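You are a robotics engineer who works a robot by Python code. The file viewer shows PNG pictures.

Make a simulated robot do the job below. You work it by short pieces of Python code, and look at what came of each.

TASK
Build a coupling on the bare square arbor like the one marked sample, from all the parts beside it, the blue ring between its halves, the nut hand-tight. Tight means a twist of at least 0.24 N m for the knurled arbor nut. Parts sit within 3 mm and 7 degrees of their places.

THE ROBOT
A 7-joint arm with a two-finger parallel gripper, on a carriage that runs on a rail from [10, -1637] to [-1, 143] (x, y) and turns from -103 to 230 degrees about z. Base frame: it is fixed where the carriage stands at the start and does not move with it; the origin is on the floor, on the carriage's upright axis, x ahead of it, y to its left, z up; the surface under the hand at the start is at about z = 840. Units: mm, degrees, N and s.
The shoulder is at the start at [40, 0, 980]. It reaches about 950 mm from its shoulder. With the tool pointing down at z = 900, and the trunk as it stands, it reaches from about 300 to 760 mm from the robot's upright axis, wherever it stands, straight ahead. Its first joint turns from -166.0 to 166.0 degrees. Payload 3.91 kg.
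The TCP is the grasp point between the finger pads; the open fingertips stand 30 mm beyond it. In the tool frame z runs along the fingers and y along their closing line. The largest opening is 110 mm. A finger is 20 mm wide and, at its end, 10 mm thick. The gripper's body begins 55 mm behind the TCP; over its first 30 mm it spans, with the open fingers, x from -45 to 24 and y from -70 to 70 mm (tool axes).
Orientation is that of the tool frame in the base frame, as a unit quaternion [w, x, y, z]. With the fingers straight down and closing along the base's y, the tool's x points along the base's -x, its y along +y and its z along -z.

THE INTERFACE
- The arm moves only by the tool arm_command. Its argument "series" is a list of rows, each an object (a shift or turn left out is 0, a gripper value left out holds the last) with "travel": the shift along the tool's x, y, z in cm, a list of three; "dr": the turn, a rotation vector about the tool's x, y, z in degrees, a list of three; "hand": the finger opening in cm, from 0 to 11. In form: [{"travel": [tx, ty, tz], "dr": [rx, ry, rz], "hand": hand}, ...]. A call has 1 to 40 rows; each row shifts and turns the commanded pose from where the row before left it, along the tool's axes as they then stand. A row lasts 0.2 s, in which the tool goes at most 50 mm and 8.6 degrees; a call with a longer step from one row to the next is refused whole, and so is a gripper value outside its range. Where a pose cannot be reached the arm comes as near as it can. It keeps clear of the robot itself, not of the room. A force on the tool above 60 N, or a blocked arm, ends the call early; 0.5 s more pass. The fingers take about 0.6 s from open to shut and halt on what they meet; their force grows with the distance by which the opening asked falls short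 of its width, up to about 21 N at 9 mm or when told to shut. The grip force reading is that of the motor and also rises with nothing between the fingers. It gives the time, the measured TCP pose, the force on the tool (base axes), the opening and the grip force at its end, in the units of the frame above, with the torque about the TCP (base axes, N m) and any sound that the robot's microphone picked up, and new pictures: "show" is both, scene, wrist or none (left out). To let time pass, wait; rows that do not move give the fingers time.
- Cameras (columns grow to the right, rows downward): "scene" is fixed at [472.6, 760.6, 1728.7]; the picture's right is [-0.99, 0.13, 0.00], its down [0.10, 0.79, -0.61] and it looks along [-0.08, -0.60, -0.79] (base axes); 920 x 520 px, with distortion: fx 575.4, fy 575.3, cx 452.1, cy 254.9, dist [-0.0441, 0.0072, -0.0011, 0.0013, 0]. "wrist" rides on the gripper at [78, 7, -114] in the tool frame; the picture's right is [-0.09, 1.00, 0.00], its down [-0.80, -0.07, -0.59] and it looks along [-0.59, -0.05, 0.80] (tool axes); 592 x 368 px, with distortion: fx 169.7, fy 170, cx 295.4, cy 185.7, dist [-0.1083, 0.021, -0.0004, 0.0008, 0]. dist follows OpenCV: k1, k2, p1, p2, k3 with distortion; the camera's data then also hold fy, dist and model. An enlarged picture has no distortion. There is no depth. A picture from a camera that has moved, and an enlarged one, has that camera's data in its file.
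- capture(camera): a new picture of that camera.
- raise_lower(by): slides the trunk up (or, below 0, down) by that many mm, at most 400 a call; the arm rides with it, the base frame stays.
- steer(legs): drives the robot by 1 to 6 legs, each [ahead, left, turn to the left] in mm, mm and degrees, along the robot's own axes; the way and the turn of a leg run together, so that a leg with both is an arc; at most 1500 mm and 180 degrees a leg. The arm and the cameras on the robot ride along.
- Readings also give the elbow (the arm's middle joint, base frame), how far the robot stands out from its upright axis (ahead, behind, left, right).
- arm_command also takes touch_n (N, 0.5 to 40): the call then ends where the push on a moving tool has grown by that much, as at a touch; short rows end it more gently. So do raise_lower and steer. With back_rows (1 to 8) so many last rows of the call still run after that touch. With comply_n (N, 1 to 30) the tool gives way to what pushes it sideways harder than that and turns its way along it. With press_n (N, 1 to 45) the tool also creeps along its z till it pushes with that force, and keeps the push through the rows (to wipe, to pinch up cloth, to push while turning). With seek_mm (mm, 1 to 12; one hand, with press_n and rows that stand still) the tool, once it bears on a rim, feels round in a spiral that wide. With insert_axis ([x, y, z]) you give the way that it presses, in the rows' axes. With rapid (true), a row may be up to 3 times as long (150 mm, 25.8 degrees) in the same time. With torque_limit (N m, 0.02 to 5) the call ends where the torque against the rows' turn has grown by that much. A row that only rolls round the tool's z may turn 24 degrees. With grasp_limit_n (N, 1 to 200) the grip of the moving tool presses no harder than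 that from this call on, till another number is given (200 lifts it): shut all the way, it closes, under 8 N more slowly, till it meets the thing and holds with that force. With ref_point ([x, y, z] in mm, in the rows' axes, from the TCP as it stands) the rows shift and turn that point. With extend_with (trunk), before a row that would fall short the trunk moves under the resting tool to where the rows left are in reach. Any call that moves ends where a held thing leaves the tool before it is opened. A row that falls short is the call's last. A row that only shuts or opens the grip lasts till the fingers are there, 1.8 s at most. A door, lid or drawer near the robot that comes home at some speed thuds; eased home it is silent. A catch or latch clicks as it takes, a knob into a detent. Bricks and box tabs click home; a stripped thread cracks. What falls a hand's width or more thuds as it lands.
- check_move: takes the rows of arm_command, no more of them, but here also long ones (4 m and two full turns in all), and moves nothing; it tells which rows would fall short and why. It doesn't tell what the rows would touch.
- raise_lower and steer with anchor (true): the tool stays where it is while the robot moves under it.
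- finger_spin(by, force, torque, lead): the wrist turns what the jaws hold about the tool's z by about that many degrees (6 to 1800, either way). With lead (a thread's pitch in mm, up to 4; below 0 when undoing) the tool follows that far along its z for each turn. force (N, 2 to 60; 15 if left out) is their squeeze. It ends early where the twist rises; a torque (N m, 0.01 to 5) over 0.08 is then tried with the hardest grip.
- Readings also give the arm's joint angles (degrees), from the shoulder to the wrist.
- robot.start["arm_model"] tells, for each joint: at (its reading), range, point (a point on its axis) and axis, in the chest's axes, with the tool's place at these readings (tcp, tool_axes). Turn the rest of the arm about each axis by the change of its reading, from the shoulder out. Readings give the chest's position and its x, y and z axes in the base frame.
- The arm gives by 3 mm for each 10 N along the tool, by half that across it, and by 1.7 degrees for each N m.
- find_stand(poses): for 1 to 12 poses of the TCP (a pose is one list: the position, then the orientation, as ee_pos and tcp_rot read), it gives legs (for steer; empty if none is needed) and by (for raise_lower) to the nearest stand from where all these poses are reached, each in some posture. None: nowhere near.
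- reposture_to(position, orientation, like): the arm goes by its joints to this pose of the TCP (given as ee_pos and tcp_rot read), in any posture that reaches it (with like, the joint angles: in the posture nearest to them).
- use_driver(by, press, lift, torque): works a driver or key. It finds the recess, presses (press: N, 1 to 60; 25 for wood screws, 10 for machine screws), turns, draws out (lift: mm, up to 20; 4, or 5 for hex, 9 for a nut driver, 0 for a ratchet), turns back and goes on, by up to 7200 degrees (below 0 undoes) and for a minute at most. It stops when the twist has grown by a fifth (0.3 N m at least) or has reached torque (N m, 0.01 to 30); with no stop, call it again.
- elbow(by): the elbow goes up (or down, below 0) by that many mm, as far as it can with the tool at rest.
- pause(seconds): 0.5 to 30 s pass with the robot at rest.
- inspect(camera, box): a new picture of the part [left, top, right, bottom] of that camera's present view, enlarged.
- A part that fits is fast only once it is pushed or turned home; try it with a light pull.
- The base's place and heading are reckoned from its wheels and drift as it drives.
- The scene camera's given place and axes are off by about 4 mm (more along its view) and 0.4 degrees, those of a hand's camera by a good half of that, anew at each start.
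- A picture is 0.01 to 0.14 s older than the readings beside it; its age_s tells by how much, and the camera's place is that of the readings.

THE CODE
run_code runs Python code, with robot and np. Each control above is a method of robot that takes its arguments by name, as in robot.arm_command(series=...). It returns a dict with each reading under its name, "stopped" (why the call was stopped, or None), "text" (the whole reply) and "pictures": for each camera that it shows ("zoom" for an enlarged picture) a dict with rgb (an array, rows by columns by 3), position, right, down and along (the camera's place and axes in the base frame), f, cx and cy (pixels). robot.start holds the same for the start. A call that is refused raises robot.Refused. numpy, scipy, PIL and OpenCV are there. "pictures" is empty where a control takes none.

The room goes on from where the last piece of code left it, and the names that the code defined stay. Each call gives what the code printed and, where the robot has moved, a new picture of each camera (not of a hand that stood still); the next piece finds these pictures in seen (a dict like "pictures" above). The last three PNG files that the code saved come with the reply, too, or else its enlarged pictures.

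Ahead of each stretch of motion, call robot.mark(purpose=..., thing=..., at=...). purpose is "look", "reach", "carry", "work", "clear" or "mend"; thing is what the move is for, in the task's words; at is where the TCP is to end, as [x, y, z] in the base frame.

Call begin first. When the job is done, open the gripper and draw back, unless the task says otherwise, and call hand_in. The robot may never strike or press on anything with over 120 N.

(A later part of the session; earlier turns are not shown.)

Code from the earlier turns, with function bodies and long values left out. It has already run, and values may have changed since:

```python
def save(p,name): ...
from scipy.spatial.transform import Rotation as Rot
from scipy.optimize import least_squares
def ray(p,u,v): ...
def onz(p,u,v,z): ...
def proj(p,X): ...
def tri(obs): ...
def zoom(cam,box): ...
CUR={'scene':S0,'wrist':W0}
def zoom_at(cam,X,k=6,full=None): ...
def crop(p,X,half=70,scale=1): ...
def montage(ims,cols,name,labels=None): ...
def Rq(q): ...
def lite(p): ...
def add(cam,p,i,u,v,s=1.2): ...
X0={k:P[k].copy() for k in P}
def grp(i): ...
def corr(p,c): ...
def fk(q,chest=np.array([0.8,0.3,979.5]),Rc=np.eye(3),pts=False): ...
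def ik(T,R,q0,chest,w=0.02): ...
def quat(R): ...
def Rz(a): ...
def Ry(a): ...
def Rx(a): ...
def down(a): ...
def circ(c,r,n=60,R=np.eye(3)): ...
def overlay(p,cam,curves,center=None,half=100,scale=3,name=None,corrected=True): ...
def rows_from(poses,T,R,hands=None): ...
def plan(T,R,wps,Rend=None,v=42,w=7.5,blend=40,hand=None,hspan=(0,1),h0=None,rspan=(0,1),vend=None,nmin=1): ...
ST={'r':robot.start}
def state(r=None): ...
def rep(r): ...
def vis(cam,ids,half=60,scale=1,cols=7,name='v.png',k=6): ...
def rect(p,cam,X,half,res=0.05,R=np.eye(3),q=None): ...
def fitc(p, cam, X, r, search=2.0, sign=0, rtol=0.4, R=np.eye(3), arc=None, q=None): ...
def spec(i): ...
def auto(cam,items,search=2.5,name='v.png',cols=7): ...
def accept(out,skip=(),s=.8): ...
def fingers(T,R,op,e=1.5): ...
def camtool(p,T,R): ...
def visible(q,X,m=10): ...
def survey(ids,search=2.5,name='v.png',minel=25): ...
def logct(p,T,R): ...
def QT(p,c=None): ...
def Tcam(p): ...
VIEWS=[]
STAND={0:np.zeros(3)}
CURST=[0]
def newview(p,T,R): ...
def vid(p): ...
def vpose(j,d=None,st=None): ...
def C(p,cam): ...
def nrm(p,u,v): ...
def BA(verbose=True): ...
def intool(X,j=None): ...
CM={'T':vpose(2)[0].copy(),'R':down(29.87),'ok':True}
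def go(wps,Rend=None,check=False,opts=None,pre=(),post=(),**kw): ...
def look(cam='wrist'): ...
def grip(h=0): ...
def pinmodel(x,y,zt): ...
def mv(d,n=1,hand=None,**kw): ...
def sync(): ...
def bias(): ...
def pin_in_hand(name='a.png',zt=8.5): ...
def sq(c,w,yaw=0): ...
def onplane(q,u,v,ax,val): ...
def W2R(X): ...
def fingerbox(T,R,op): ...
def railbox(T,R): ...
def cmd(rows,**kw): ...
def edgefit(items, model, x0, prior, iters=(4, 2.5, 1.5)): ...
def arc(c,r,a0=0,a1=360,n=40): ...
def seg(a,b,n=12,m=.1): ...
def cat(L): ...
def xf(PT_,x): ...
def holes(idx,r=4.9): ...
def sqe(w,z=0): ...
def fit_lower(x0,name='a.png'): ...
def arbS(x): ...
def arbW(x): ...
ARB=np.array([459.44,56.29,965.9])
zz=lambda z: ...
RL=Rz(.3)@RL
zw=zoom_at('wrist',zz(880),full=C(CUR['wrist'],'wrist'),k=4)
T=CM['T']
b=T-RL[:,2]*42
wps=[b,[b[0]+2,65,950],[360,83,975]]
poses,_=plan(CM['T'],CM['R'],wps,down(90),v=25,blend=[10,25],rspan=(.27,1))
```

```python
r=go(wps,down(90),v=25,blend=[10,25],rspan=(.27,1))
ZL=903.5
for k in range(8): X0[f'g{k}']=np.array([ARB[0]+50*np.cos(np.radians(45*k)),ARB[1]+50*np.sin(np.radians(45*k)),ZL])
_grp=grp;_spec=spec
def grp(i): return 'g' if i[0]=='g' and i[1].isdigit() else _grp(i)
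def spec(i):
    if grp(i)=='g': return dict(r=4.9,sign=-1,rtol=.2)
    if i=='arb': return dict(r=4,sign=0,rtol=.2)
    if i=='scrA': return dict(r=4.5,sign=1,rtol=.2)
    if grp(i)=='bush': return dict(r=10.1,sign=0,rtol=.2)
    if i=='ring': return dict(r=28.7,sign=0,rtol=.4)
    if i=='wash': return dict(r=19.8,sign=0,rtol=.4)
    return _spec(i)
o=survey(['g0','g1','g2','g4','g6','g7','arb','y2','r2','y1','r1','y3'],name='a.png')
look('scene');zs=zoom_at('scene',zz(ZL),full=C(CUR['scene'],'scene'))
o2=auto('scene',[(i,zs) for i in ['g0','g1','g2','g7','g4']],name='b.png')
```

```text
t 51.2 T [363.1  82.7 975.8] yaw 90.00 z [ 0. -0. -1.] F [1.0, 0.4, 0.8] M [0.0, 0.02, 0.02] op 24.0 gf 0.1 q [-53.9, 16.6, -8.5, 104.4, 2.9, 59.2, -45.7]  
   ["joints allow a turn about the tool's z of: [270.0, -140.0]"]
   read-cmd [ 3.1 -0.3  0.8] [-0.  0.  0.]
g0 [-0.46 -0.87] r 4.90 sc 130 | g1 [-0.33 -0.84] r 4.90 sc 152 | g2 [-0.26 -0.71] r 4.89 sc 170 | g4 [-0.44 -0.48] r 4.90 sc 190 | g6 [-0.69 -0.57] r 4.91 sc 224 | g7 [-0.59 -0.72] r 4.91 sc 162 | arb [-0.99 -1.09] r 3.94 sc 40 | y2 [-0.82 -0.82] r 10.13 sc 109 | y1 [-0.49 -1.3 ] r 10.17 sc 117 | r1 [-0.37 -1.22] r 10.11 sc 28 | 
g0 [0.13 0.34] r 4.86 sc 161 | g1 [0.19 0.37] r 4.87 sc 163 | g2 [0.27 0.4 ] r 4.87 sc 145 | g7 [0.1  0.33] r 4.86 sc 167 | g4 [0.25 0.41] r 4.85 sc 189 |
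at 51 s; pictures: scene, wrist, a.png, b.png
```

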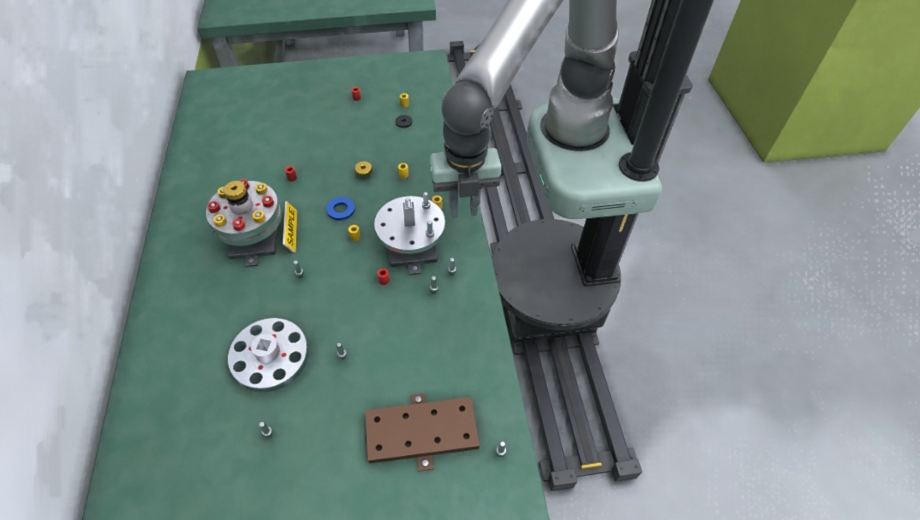

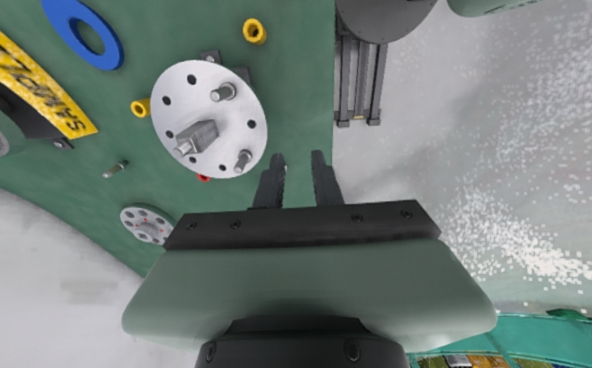

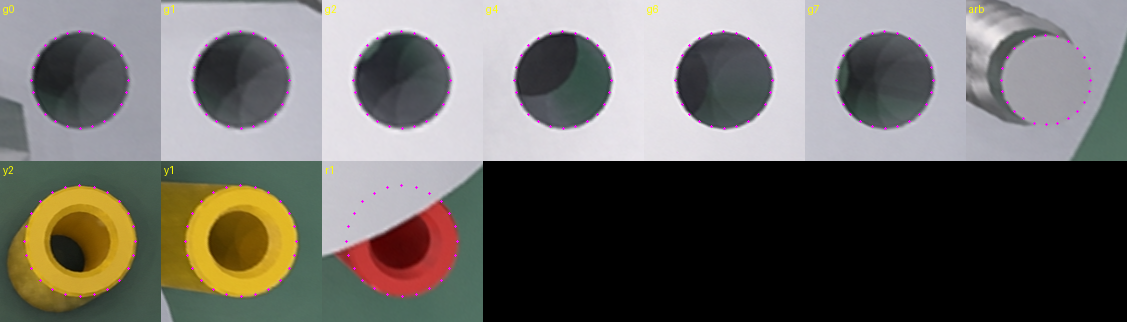

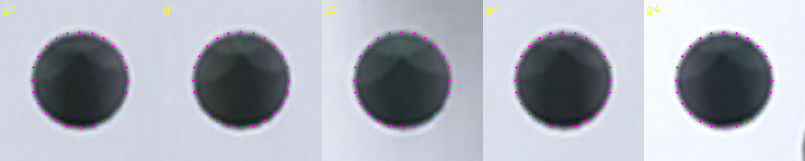

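```python
accept(o,skip=('r1',),s=1.2);accept(o2);BA()
print([X0[f'g{k}'] for k in (0,1,2,4,6,7)],X0['p8'])
robot.mark(purpose='reach',thing='pin',at=[360,486,894.5])
r=robot.steer(legs=[[-2.4,402,0]]);ST['r']=r;rep(r);print(r['robot x, y, heading'])
CURST[0]=2;STAND[2]=STAND[1].copy();CM['ok']=False;CM['T']=state()[0]
o=survey(['p8','p6','p7','p4'],search=4,minel=20)
```

```text
scene [-1.64  3.22 -0.33 -0.16  0.25 -0.01] wrist [-1.72 -0.1   3.71 -0.02 -0.24 -0.08] [0.26 0.49 0.68 0.08 0.08 0.08]
fing [ 0.87 29.3   9.67] {'bush': 865.78, 'g': 903.36, 'h': 873.56, 'pin': 885.96} {0: array([0., 0., 0.]), 1: array([0.64, 0.14, 0.09])}
rms 0.2 0.22 big []
 view 9 [405.31 320.14 919.16] [ 0.26  0.05  0.31 -0.01 -0.02 -0.03] cam- [-0.86 -0.76 -0.11] ee- [0.49 0.36 0.74]
 view 10 [391.45 315.05 990.92] [-0.34  0.28  0.18  0.01  0.01 -0.02] cam- [ 0.49 -0.57  0.24] ee- [-0.45 -0.45  1.08]
 view 11 [390.1  314.38 990.73] [-0.08 -0.31  0.01 -0.01  0.   -0.06] cam- [-0.46  0.21 -0.74] ee- [0.9  0.46 1.07]
 view 18 [362.23  83.38 975.18] [0.09 0.31 0.06 0.02 0.03 0.06] cam- [ 1.29  0.05 -0.31] ee- [ 1.53 -0.68  0.62]
[array([509.68,  56.49, 903.35]), array([495.09,  91.88, 903.35]), array([459.77, 106.59, 903.35]), array([409.71,  56.61, 903.36]), array([459.59,   6.61, 903.36]), array([494.98,  21.19, 903.36])] [360.65 487.27 885.96]
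t 53.5 T [360.3 483.6 975.5] yaw 90.16 z [-0. -0. -1.] F [0.7, 0.5, -1.3] M [-0.03, 0.01, -0.03] op 24.0 gf 0.1 q [-54.0, 16.6, -8.4, 104.4, 2.8, 59.2, -45.6]  
[-2.2, 139.2, 0.2]
p8 [-0.06  1.05] r 3.48 sc 81 |
at 54 s; pictures: scene, wrist, v.png
```

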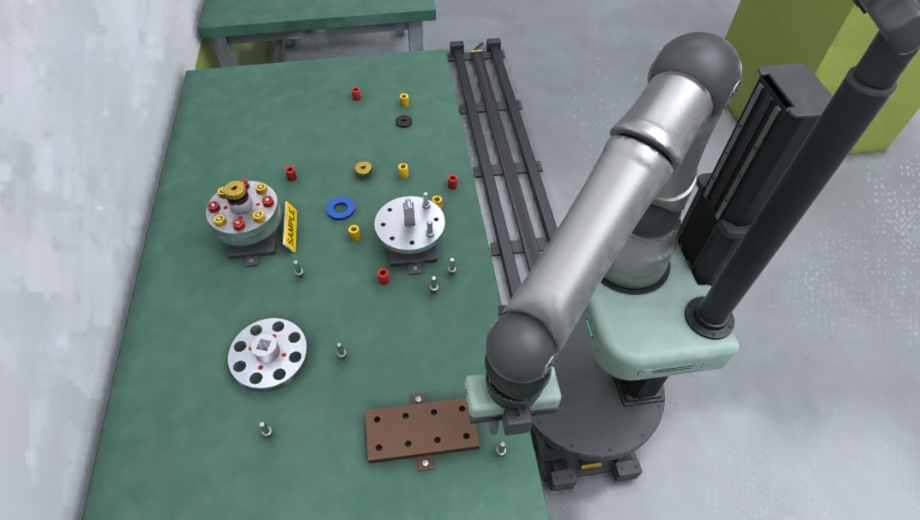

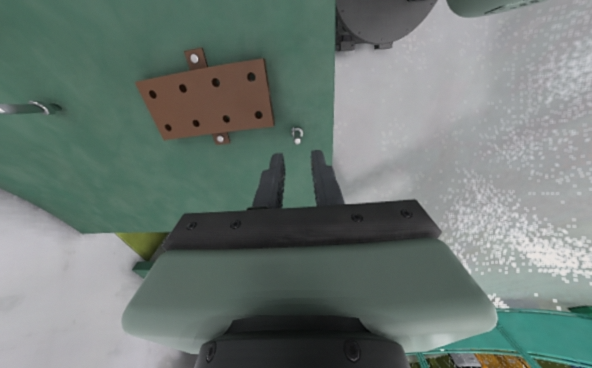

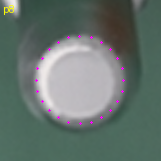

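```python
OB={}
for k in ('p3','p4','p5','p6','p7','p8'): OB[k]=(*X0[k][:2],8,886.5)
for k in X0:
    if grp(k)=='bush': OB[k]=(*X0[k][:2],10.2,866)
GC=np.array([459.7,56.55])
def gpos(k): return GC+50*np.array([np.cos(np.radians(45*k)),np.sin(np.radians(45*k))])
OB.update(arb=(*GC,14,966),low=(*GC,66,903.5),P3=(*gpos(3),5,939.6),P5=(*gpos(5),5,939.6),ring=(*X0['ring'][:2],29,847),wash=(*X0['wash'][:2],20,845),nut=(*X0['nut'][:2],19,858),up=(722,310,68,856),uphub=(722,310,22,880),sam=(745,20,70,975))
def boxpts(x0,x1,y0,y1,z0,z1,st=5):
    g=[np.linspace(a,b,max(2,int(abs(b-a)/st)+1)) for a,b in((x0,x1),(y0,y1),(z0,z1))];M=np.stack(np.meshgrid(*g),-1).reshape(-1,3)
    return M[(np.isin(M[:,0],(x0,x1)))|(np.isin(M[:,1],(y0,y1)))|(M[:,2]==z1)]
def handpts(op,held=None):
    L={}
    L['finger']=np.concatenate([boxpts(-10,10,s*(op/2+.5),s*(op/2+10.5),1,30,3) for s in(1,-1)]+[boxpts(-13,13,s*(op/2),s*(op/2+15.5),-55,1) for s in(1,-1)])
    L['rail']=boxpts(-24,24,-56,56,-110,-55,8);L['box']=boxpts(-46,-24,-18,18,-110,-62,6);L['cam']=boxpts(24,105,-25,35,-150,-92,10)
    if held is not None: L['held']=np.concatenate([circ([0,0,z_],r_,24) for r_,z_ in held])
    return L
def clear(poses,op,held=None,skip=(),show=3):
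    L=handpts(op,held);res={};P_=[(CM['T'],CM['R'])]+list(poses);Q=[]
    for (a,ra),(b,rb) in zip(P_[:-1],P_[1:]):
        for s in np.linspace(0,1,max(2,int(np.linalg.norm(b-a)/6)+1))[1:]: Q.append((a+(b-a)*s,ra@Rot.from_rotvec(Rot.from_matrix(ra.T@rb).as_rotvec()*s).as_matrix()))
    for n,pts in L.items():
        W=np.concatenate([t+pts@r_.T for t,r_ in Q])
        for k,(x,y,r_,zt) in OB.items():
            if k in skip or (n,k) in skip: continue
            dh=np.hypot(W[:,0]-x,W[:,1]-y)-r_;dz=W[:,2]-zt
            res[(n,k)]=np.where((dh>0)&(dz>0),np.hypot(dh,dz),np.maximum(dh,dz)).min()
    s=sorted(res.items(),key=lambda kv:kv[1]);print('  clearance',[(k,round(float(v),1)) for k,v in s[:show]]);return s[0][1]
def sgo(wps,Rend=None,op=24,held=None,skip=(),minc=2.5,opts=None,pre=(),post=(),dry=False,**kw):
    wps=[W2R(w) for w in wps];poses,hands=plan(CM['T'],CM['R'],wps,Rend,**kw)
    c=clear(poses,op,held,skip);rows=list(pre)+rows_from(poses,CM['T'],CM['R'],hands)+list(post)
    t=robot.check_move(series=rows)['text']
    if dry: print(len(rows),t);return
    if c<minc or 'every row is in reach' not in t: raise RuntimeError('not moved: '+t)
    return cmd(rows,**(opts or {}))
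def here():
    s=STAND[CURST[0]];piv=np.array([450,100,0.]);return Rz(s[2])@(CM['T']-piv)+piv+[s[0],s[1],0]
p=o[0][3];v=VIEWS[-1];print(v['T'],v['Tc'],p);CM['T']=v['T']-[.7,0,0];CM['ok']=True
r=sgo([[p[0],p[1],925],[p[0],p[1],894.5]],down(90),skip=('p8',),v=28,blend=20)
c,c2=pin_in_hand('a.png')
```

```text
[360.24 484.5  974.77] [360.21 485.11 974.28] [360.6  488.32 885.96]
  clearance [(('cam', 'p4'), 225.6), (('cam', 'p6'), 244.9), (('rail', 'p6'), 251.0)]
t 55.0 T [361.8 486.1 895.9] yaw 90.16 z [-0. -0. -1.] F [-0.5, 0.1, -0.1] M [0.0, 0.01, 0.01] op 24.0 gf 0.0 q [-52.9, 23.3, -7.0, 109.0, 3.8, 48.0, -46.1]  
   ["joints allow a turn about the tool's z of: [270.0, -180.0]"]
   read-cmd [ 1.22 -2.22  1.4 ] [-0.08  0.08  0.16]
top [0.36 1.22 8.5 ] 3.35 collar [-0.55  1.1  44.5 ]
at 55 s; pictures: scene, wrist, a.png
```

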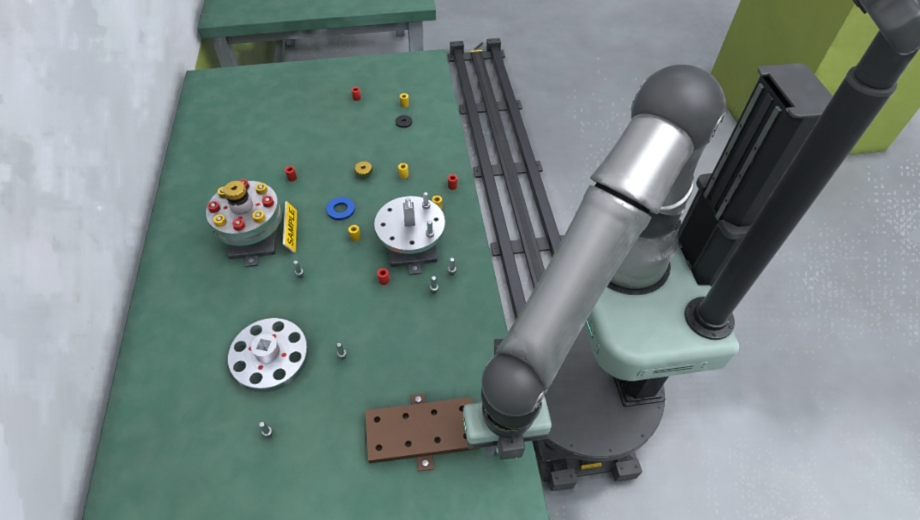

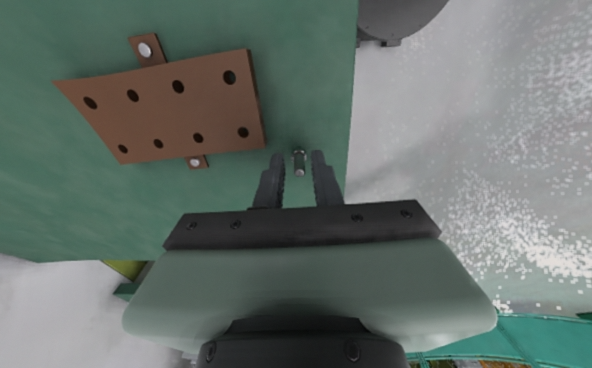

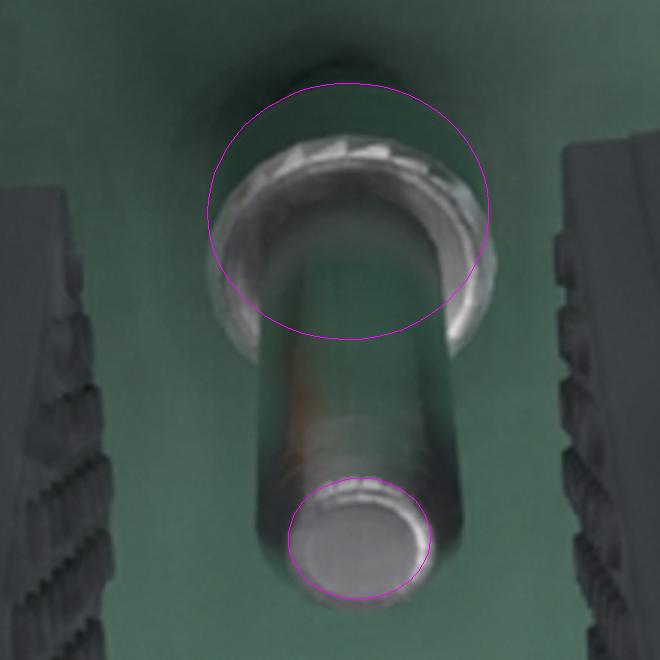

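```python
PINH=[(8,37.5),(8,44.5),(4.7,55.5)]
def close_on(dy,dx=0):
    rows=([{'travel':[dx/10,dy/10*.85,0]}] if abs(dy)>.6 or dx else [])+[{'hand':0}]
    return cmd(rows)
def carry_pin(name,k,via=(),zc=1003,yaw=90):
    g=gpos(k);T=here();OB.pop(name,None)
    robot.mark(purpose='carry',thing='pin',at=[float(g[0]),float(g[1]),948.])
    wps=[[T[0],T[1],945]]+list(via)+[[g[0],g[1],zc],[g[0],g[1],962.5]]
    return sgo(wps,down(yaw),op=9,held=PINH,blend=[35]+[60]*len(via)+[22],v=42,minc=2.5,rspan=(.1,.85))
def pin_offset(k,free):
    c,c2=pin_in_hand('a.png')
    o=survey([f'g{j}' for j in free]+['arb'],name='b.png');return c2,o
close_on(c2[1]+.2)
carry_pin('p8',4,via=[[385,250,1005]])
c2,o=pin_offset(4,[0,6,7,1,2])
```

```text
t 55.7 T [360.4 486.9 895.7] yaw 90.16 z [-0. -0. -1.] F [0.2, 0.3, 0.0] M [-0.01, -0.02, 0.02] op 8.7 gf 21.0 q [-53.0, 23.1, -7.0, 109.2, 3.7, 47.9, -45.9]  
   ["joints allow a turn about the tool's z of: [270.0, -180.0]"]
   read-cmd [ 0.92 -1.42  1.2 ] [-0.08  0.08  0.16]
  clearance [(('held', 'low'), 3.5), (('held', 'P3'), 11.8), (('finger', 'arb'), 16.8)]
t 59.2 T [414.2  53.7 965.4] yaw 90.16 z [-0. -0. -1.] F [0.3, 0.6, -0.4] M [0.03, 0.01, 0.0] op 8.7 gf 20.9 q [-16.3, 5.8, -30.6, 121.5, 3.6, 53.6, -106.4]  
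   ["joints allow a turn about the tool's z of: [340.0, -60.0]"]
   read-cmd [ 5.21 -2.78  2.9 ] [-0.08  0.08  0.16]
   T reset
top [ 0.5  -0.21  8.5 ] 3.35 collar [-0.53 -0.16 44.5 ]
g0 [ 1.66 -0.02] r 4.92 sc 157 | g6 [ 1.57 -0.04] r 4.92 sc 190 | g7 [ 1.6 -0.1] r 4.92 sc 188 | g1 [1.68 0.01] r 4.89 sc 98 | g2 [1.63 0.14] r 4.90 sc 148 | arb [1.5  0.02] r 3.97 sc 77 |
at 59 s; pictures: scene, wrist, a.png, b.png
```

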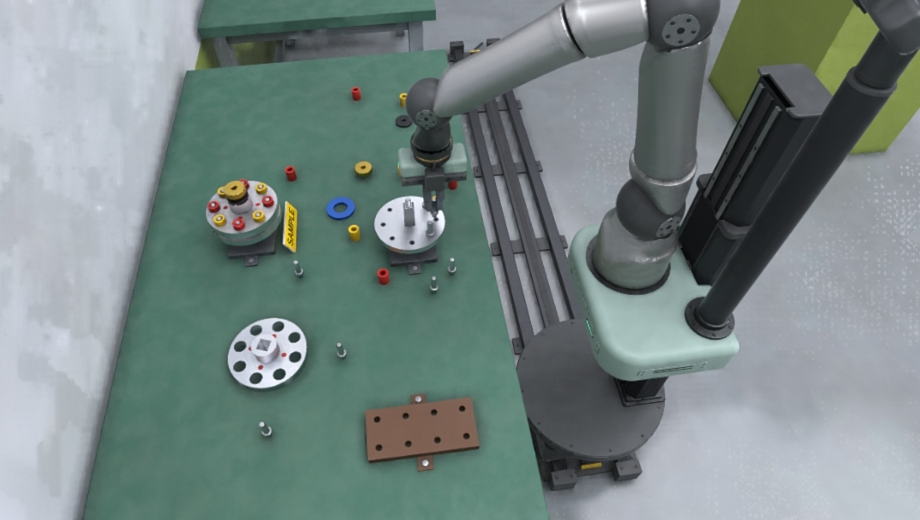

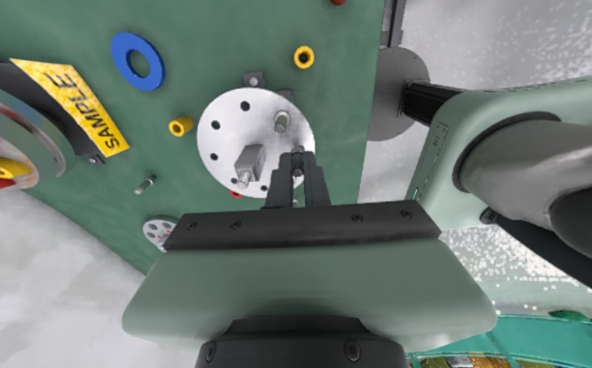

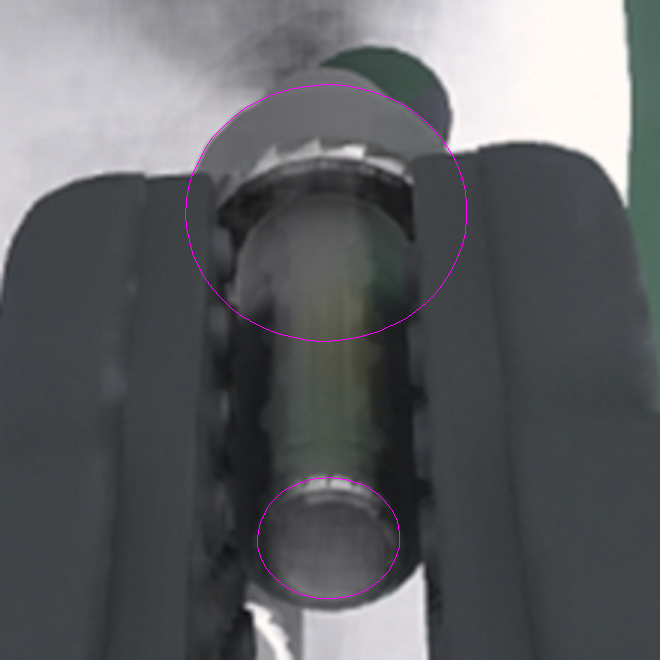

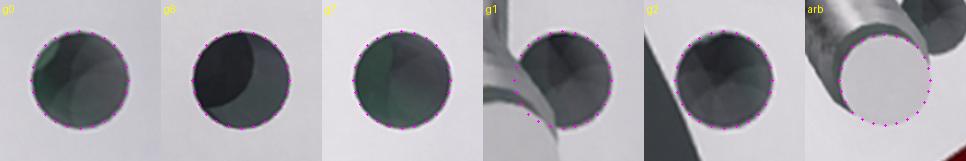

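```python
accept(o,s=1.2);BA()
def resync(w=1.):
    v=VIEWS[-1];CM['T']=(1-w)*CM['T']+w*(v['T']+v['d'][:3]);CM['ok']=True
def insert(target,tip,ztravel_extra,touch=5,step=2.6,first=1.):
    d=intool(target);sh=d[:2]-np.array(tip[:2]);gap=d[2]-tip[2];print('target in tool',d,'shift',sh,'gap %.1f'%gap)
    tot=gap+ztravel_extra;a=max(min(gap-1.5,3),0)
    n=int(np.ceil((tot-a)/step))
    rows=[{'travel':[sh[0]/10,sh[1]/10,a/10]}]+([{}] if np.hypot(*sh)>2 else [])+[{'travel':[0,0,(tot-a)/n/10]}]*n+[{}]
    return cmd(rows,touch_n=touch)
CM['R']=state()[1];resync()
r=insert(X0['g4'],[c2[0]+.4,c2[1]-.1,55.5],10.5)
c,c2b=pin_in_hand('a.png')
```

```text
scene [-1.59  3.17 -0.4  -0.16  0.25 -0.01] wrist [-1.73 -0.09  3.72 -0.01 -0.24 -0.08] [0.25 0.49 0.68 0.08 0.08 0.08]
fing [ 0.87 29.3   9.67] {'bush': 865.78, 'g': 903.38, 'h': 873.56, 'pin': 885.96} {0: array([0., 0., 0.]), 1: array([0.63, 0.14, 0.09]), 2: array([-0.88,  0.19,  0.11])}
rms 0.21 0.22 big []
 view 10 [391.45 315.05 990.93] [-0.33  0.29  0.18  0.01  0.01 -0.02] cam- [ 0.49 -0.58  0.24] ee- [-0.45 -0.45  1.07]
 view 11 [390.11 314.39 990.73] [-0.09 -0.31  0.01 -0.01  0.   -0.06] cam- [-0.45  0.21 -0.74] ee- [0.9  0.46 1.07]
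 view 18 [362.23  83.39 975.2 ] [0.1  0.31 0.08 0.02 0.02 0.06] cam- [ 1.28  0.05 -0.33] ee- [ 1.53 -0.68  0.6 ]
 view 21 [412.37  53.8  965.42] [-0.01  0.   -0.07 -0.    0.02  0.01] cam- [-0.67 -0.01  0.12] ee- [ 1.04  0.01 -0.02]
target in tool [-2.83  2.57 62.04] shift [-2.7   2.83] gap 6.5
t 61.1 T [408.5  57.5 948.4] yaw 90.16 z [-0. -0. -1.] F [-0.4, -1.5, 2.6] M [-0.04, 0.01, -0.02] op 8.7 gf 21.2 q [-21.4, 7.2, -35.9, 123.5, 5.4, 50.8, -107.6]  
   ["joints allow a turn about the tool's z of: [340.0, -60.0]"]
   read-cmd [-1.79  1.15  0.03] [0. 0. 0.]
top [ 0.5 -0.2  8.5] 3.35 collar [-0.69 -0.04 44.5 ]
at 61 s; pictures: scene, wrist, a.png
```

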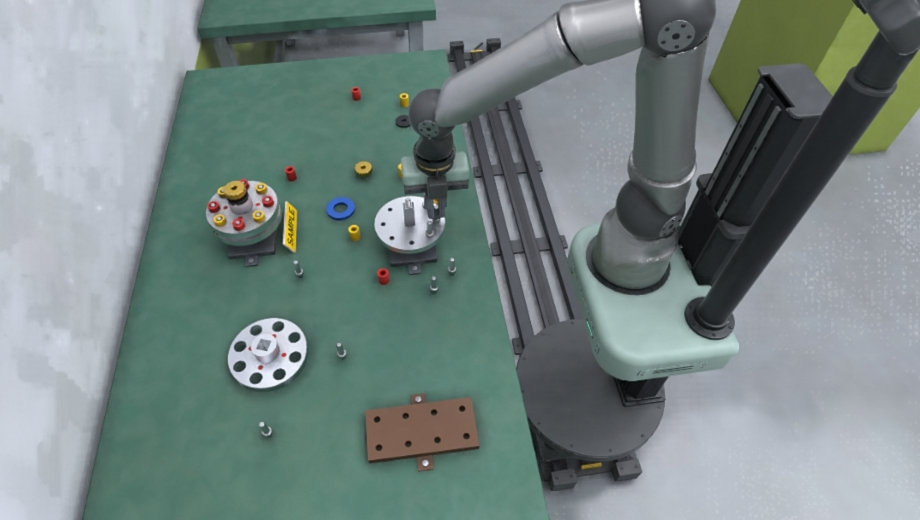

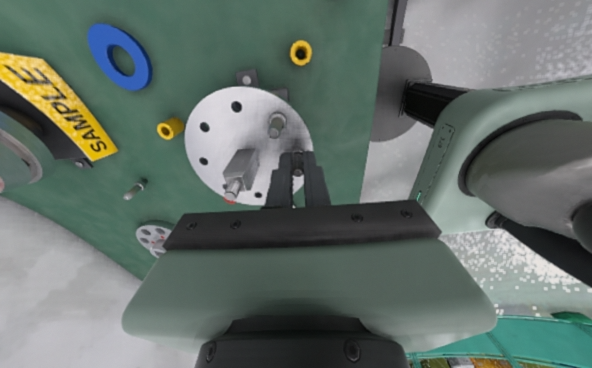

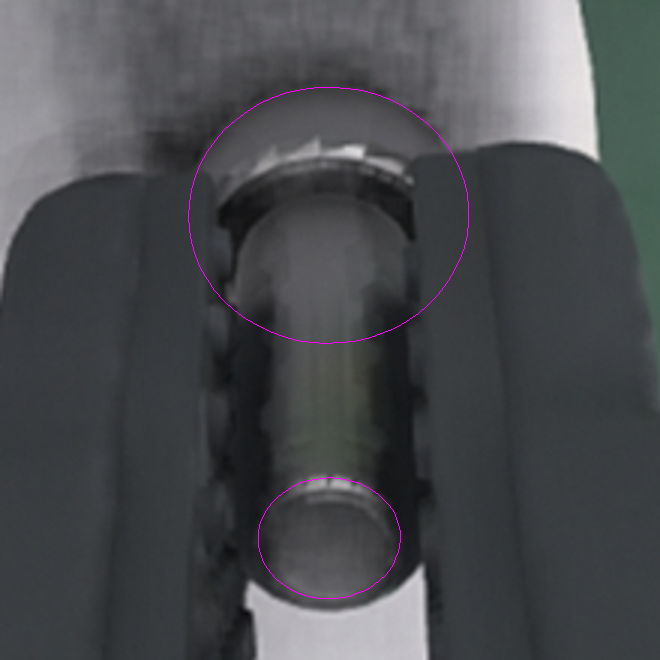

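```python
look('scene');qs=C(CUR['scene'],'scene')
U0=onz(qs,267,353,856);print(U0, 'sample',onz(qs,243,212,925))
sU=zoom_at('scene',U0,full=qs)
def UM(zh): return cat(holes(range(8),10.8)+[arc([0,0,0],66,n=100)])
x,e=edgefit([C(sU,'scene')],lambda x:[xf(UM(0),x)],np.r_[U0,0,0,17],[5,5,5,.01,.01,8],iters=(8,6,4,2));print(x,e)
overlay(sU,'scene',[p[None] for p in xf(UM(0),x)[0][::2]]+[sq(x[:3]+[0,0,24],20.3,x[5]),circ(x[:3]+[0,0,24],20.5),circ(x[:3]-[0,0,16],66)],center=x[:3],half=255,scale=2,name='a.png');
```

```text
[723.36 275.07 856.  ] sample [766.71  11.12 925.  ]
[723.38 271.87 854.96  -0.     0.    26.34] 0.22915878375605014
at 61 s; pictures: a.png
```

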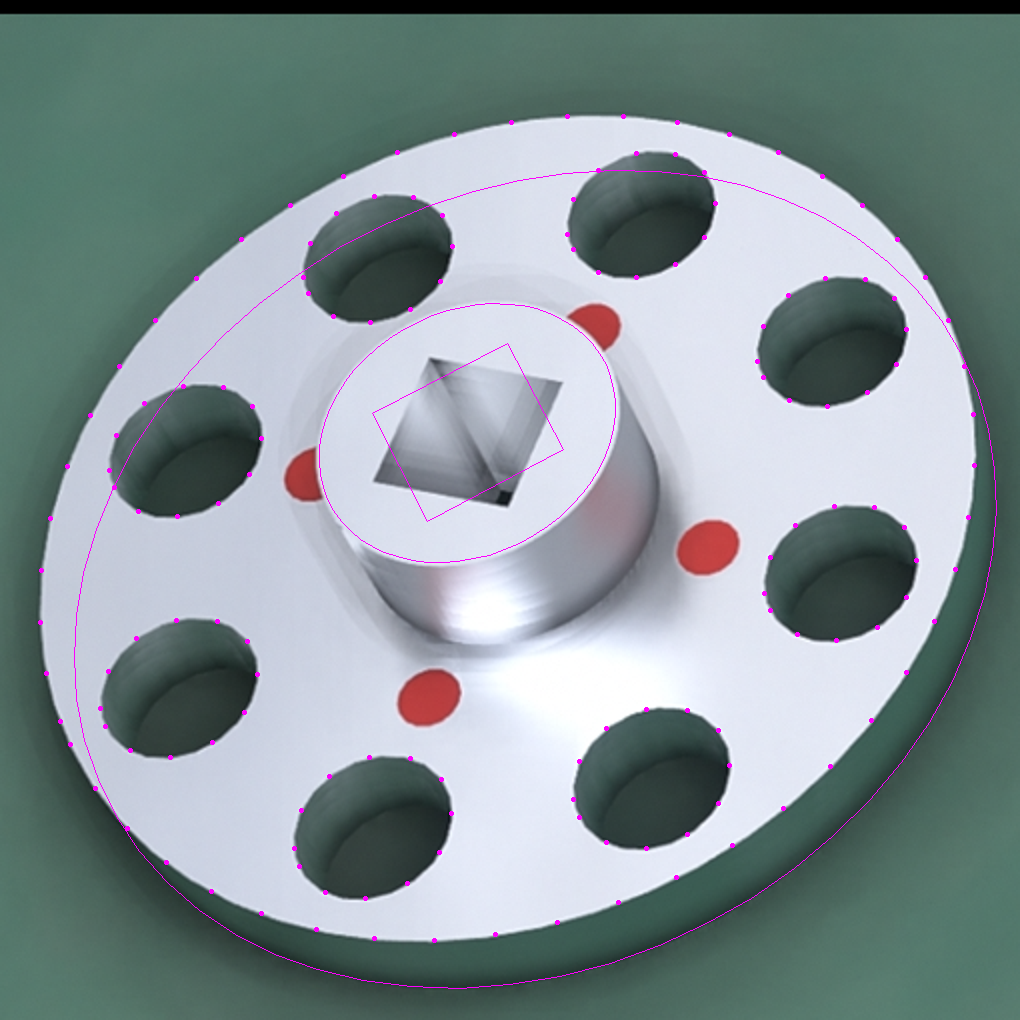

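```python
UH=np.array([723.4,271.9,855.5]);UYAW=-18.66
OB.update(up=(*UH[:2],66,856),uphub=(*UH[:2],21,880),sam=(766,11,70,975));OB['P4']=(*gpos(4),5,939.6)
def to_pin(name,k,zc=1003,via=None,yaw=90,dry=False,zend=894.5):
    p=X0[name];T=here()
    if not dry:
        robot.mark(purpose='clear',thing='pin',at=[float(T[0]),float(T[1]),float(zc)]);grip(24)
        robot.mark(purpose='reach',thing='pin',at=[float(p[0]),float(p[1]),894.5])
    wps=[[T[0],T[1],zc]]+list(via or [])+[[p[0],p[1],950],[p[0],p[1],zend]]
    return sgo(wps,down(yaw),skip=(name,('finger',f'P{k}')),blend=[22]+[60]*len(via or [])+[25],v=42,dry=dry,rspan=(.1,.85))
to_pin('p7',4,via=[[520,185,1003]],dry=True)
```

```text
clearance [(('finger', 'arb'), 1.9), (('finger', 'P5'), 20.2), (('finger', 'P3'), 20.6)]
16 would fall short: row 14 (row 14: the arm is stretched; short by 7.0 mm and 0.0 degrees; another posture of the arm reaches the last pose; with extend_with the robot looks for a place from which the rows are in reach)
at 61 s; pictures: scene, wrist
```

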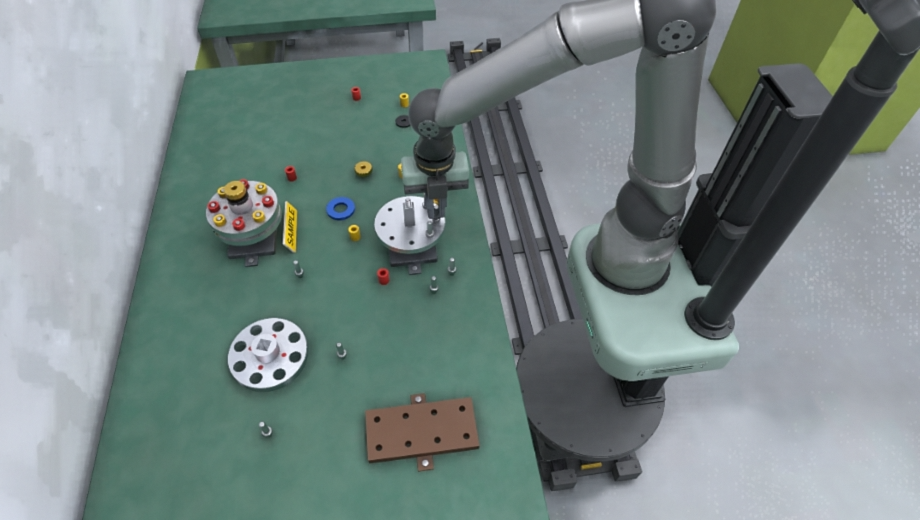

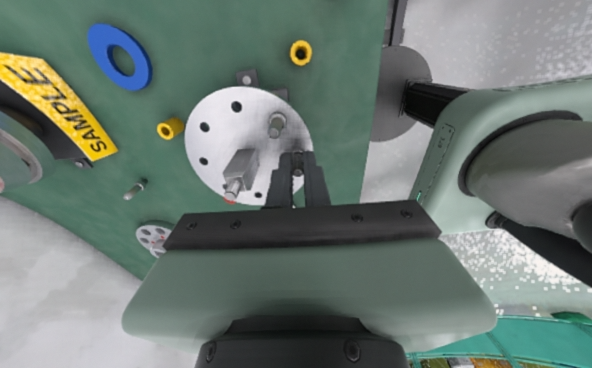

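```python
T=here();robot.mark(purpose='clear',thing='pin',at=[float(T[0]),float(T[1]),1023.]);grip(24)
r=robot.raise_lower(by=75);ST['r']=r;rep(r)
CM['T']=CM['T']+[0,0,75];print(state()[0]-CM['T'],np.degrees(Rot.from_matrix(state()[1]@CM['R'].T).as_rotvec()));CM['R']=state()[1];CM['ok']=False
o=survey(['g0','g6','g7','g1','g2','arb','y1','y2','r2','y3','ring'],name='b.png')
p=X0['p7']
sgo([[p[0],p[1],945],[p[0],p[1],894.5]],down(90),skip=('p7',),blend=25,v=42,dry=True)
```

```text
t 61.7 T [409.9  57.5 947.4] yaw 90.16 z [-0. -0. -1.] F [-0.5, -1.0, -0.6] M [0.02, 0.01, 0.01] op 23.4 gf 0.0 q [-21.4, 7.3, -35.8, 123.7, 5.4, 50.5, -107.6]  
   ['mean force: [0.15, -0.35, 1.69]', "joints allow a turn about the tool's z of: [340.0, -60.0]"]
   read-cmd [-0.39  1.15 -0.97] [0. 0. 0.]
t 63.2 T [ 409.5   56.7 1021.5] yaw 90.16 z [-0. -0. -1.] F [0.4, 0.0, 0.9] M [0.0, -0.04, 0.02] op 23.4 gf 0.1 q [-21.0, 7.4, -35.4, 123.7, 5.4, 50.4, -107.6]  
[-0.79  0.35 -1.87] [0. 0. 0.]
g0 [-0.29 -0.64] r 4.90 sc 181 | g6 [-0.88 -0.05] r 4.90 sc 224 | g7 [-0.75 -0.52] r 4.89 sc 216 | g1 [ 0.15 -0.55] r 4.89 sc 174 | g2 [ 0.43 -0.18] r 4.88 sc 119 | arb [-0.22  0.07] r 3.95 sc 69 | y1 [-0.05  0.32] r 10.14 sc 101 | y2 [ 0.17 -0.05] r 10.14 sc 135 | ring [0.47 0.23] r 28.83 sc 81 | 
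  clearance [(('finger', 'arb'), 21.5), (('finger', 'P3'), 42.8), (('finger', 'P4'), 49.3)]
15 every row is in reach
at 63 s; pictures: scene, wrist, b.png
```

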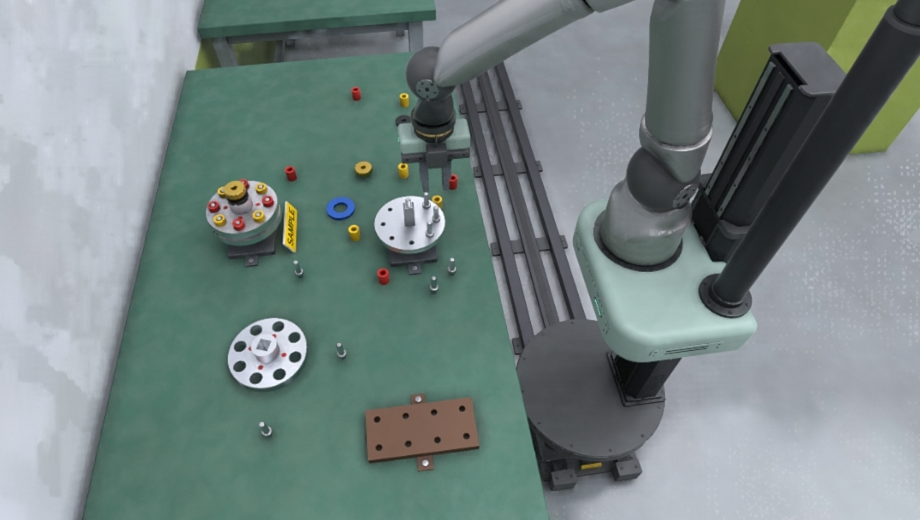

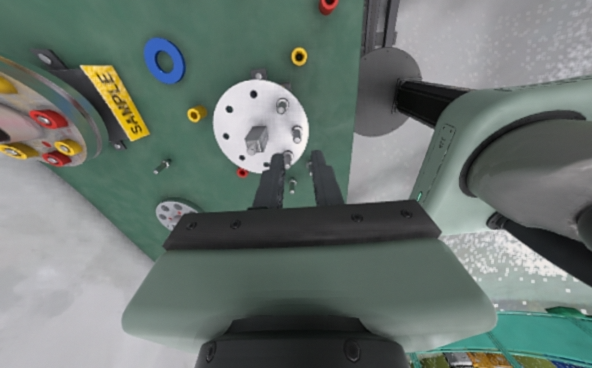

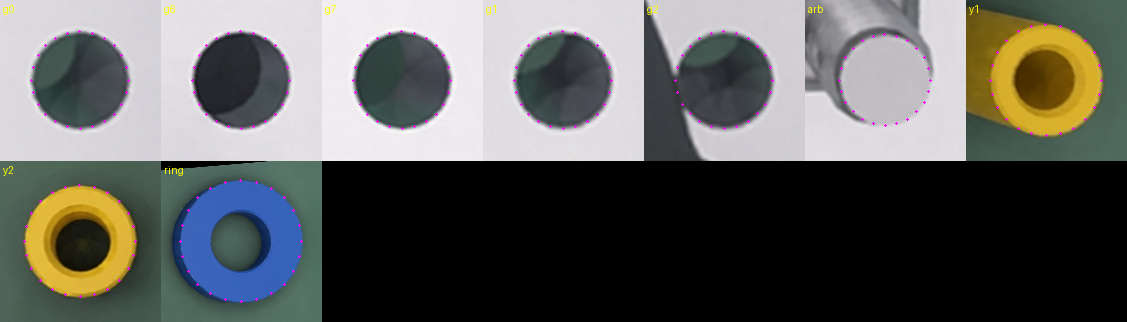

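```python
def fit_disc(o):
    A=np.array([[np.cos(np.radians(45*int(i[1]))),np.sin(np.radians(45*int(i[1])))] for _,_,i,c in o if i[0]=='g'])*50;B=np.array([c[:2] for _,_,i,c in o if i[0]=='g'])
    s=least_squares(lambda x:np.r_[(A@Rz(x[2])[:2,:2].T+x[:2]-B).ravel(),x[2]*.02],[*GC,0],loss='soft_l1',f_scale=.15)
    print('  disc',s.x[:2]-GC,'yaw %.2f'%s.x[2],'maxres %.2f'%np.abs(s.fun).max());return s.x
def resync_disc(x):
    v=VIEWS[-1];CM['T']=v['T']-np.r_[x[:2]-GC,0];CM['ok']=True
xd=fit_disc(o);resync_disc(xd)
def hover_pin(name,pre=(),yaw=90,skip=(),blend=None):
    p=X0[name];robot.mark(purpose='reach',thing='pin',at=[float(p[0]),float(p[1]),894.5])
    sgo(list(pre)+[[p[0],p[1],950],[p[0],p[1],925]],down(yaw),skip=(name,)+tuple(skip),blend=blend or [22]*len(pre)+[30],v=42,rspan=(.1,.85))
    return see_pin(name)
def see_pin(name):
    look();q=C(CUR['wrist'],'wrist');z=zoom_at('wrist',X0[name],full=q);t=X0[name].copy();t[2]=886.5
    c,rr,sc=fitc(z,'wrist',t,3.1,search=5,sign=1,rtol=.2)
    overlay(z,'wrist',[circ(c,rr),circ(c-[0,0,29.5],7.6),circ(c-[0,0,36],8)],center=c,half=100,scale=3,name='a.png')
    d=intool(c);print('pin in tool',d,'sc',round(sc),'world off',c-t);return d
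d=hover_pin('p7')
```

```text
disc [-0.26 -0.02] yaw -0.83 maxres 0.08
  clearance [(('finger', 'arb'), 20.0), (('finger', 'P3'), 41.4), (('finger', 'P4'), 47.5)]
t 66.6 T [717.3 412.8 927.2] yaw 90.16 z [-0. -0. -1.] F [-0.3, -0.5, 0.2] M [0.02, -0.02, -0.01] op 23.4 gf 0.1 q [-26.5, 70.8, -19.3, 28.4, 18.3, 82.3, -72.5]  
   ["joints allow a turn about the tool's z of: [250.0, -100.0]"]
   read-cmd [-0.25  0.73  2.2 ] [-0.08  0.08  0.16]
pin in tool [-0.48  0.55 39.51] sc 48 world off [-0.78  0.81  0.  ]
at 67 s; pictures: scene, wrist, a.png
```

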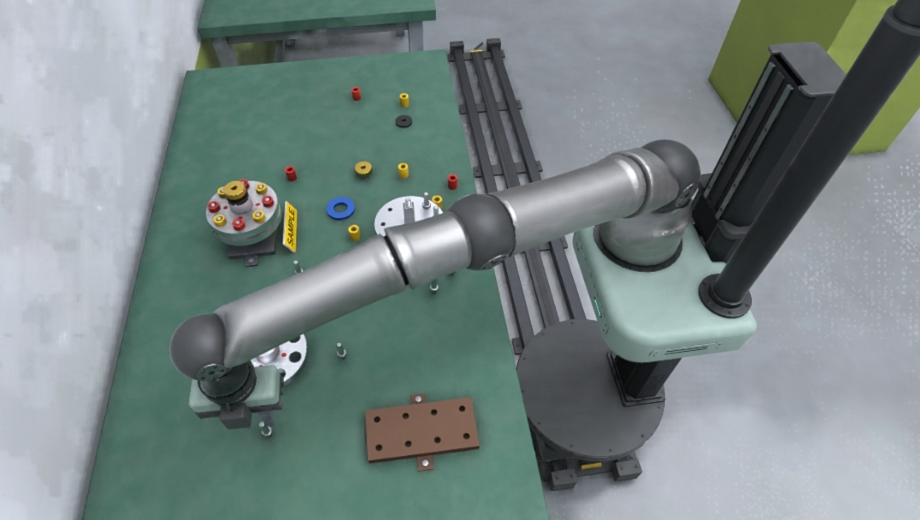

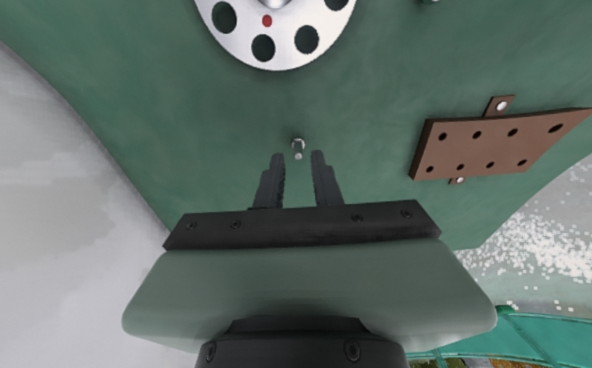

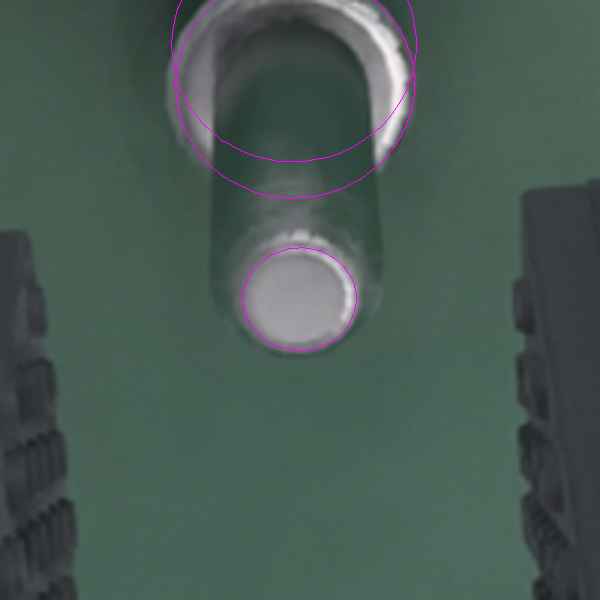

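```python
def take_pin(d):
    dz=d[2]-8.0
    r=cmd([{'travel':[d[0]/10*.8,(d[1]+.15)/10*.8,dz*.4/10]},{'travel':[0,0,dz*.4/10]},{'travel':[0,0,dz*.2/10]},{},{'hand':0}])
    look();v=VIEWS[-1];zt=.5*(v['Tc'][2]+v['Te'][2])-886.0;zt=.7*zt+.3*8.5;print('  zt %.1f'%zt)
    if not 8<r['opening']<10.5: raise RuntimeError('grip?')
    return zt
def aim_pin(k,free,zt):
    c,c2=pin_in_hand('a.png',zt=zt)
    o=survey([f'g{j}' for j in free if j!=k],search=3.5,name='b.png');o=[x for x in o if x[2] in [f'g{j}' for j in free]]
    x=fit_disc(o);tgt=np.r_[x[:2]+Rz(x[2])[:2,:2]@(gpos(k)-GC),903.4]
    tip=[c2[0]+.3,c2[1]-.05,zt+47];d=intool(tgt);print('  hole in tool',d,'tip',np.round(tip,2))
    q=C(CUR['wrist'],'wrist');zz_=zoom_at('wrist',tgt,full=q);overlay(zz_,'wrist',[circ(tgt,4.9)],center=tgt,half=60,scale=4,name='c.png')
    return x,tgt,tip
zt=take_pin(d)
carry_pin('p7',1,via=[[540,150,1003]])
xd,tgt,tip=aim_pin(1,[0,7,6,2],zt)
```

```text
t 68.1 T [714.4 411.9 895.8] yaw 90.16 z [-0. -0. -1.] F [0.1, 0.2, 0.6] M [-0.01, 0.0, 0.01] op 8.9 gf 21.1 q [-27.0, 71.7, -18.8, 31.9, 18.1, 78.2, -73.0]  
   ['mean force: [0.08, -0.31, -0.19]', "joints allow a turn about the tool's z of: [250.0, -100.0]"]
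   read-cmd [-2.59 -0.55  2.31] [-0.08  0.08  0.16]
  zt 9.2
  clearance [(('held', 'low'), 3.5), (('finger', 'arb'), 13.4), (('held', 'arb'), 28.4)]
t 71.4 T [494.3  90.4 964.1] yaw 90.16 z [-0. -0. -1.] F [-0.3, 0.4, -0.4] M [0.03, -0.05, -0.01] op 8.8 gf 20.6 q [-17.9, 23.9, -28.8, 113.0, 15.3, 46.9, -109.3]  
   ["joints allow a turn about the tool's z of: [320.0, -130.0]"]
   read-cmd [-1.62 -1.23  1.6 ] [-0.08  0.08  0.16]
top [-0.68 -0.27  9.15] 3.4 collar [-1.54 -0.34 45.15]
g0 [0.   0.05] r 4.92 sc 112 | g7 [-0.43  0.35] r 4.89 sc 184 | g6 [-0.53  0.91] r 4.90 sc 263 | g2 [0.92 0.44] r 4.88 sc 174 | 
  disc [0.13 0.84] yaw -0.93 maxres 0.32
  hole in tool [-0.4  -1.66 59.59] tip [-1.24 -0.39 56.15]
at 71 s; pictures: scene, wrist, a.png, b.png, c.png
```

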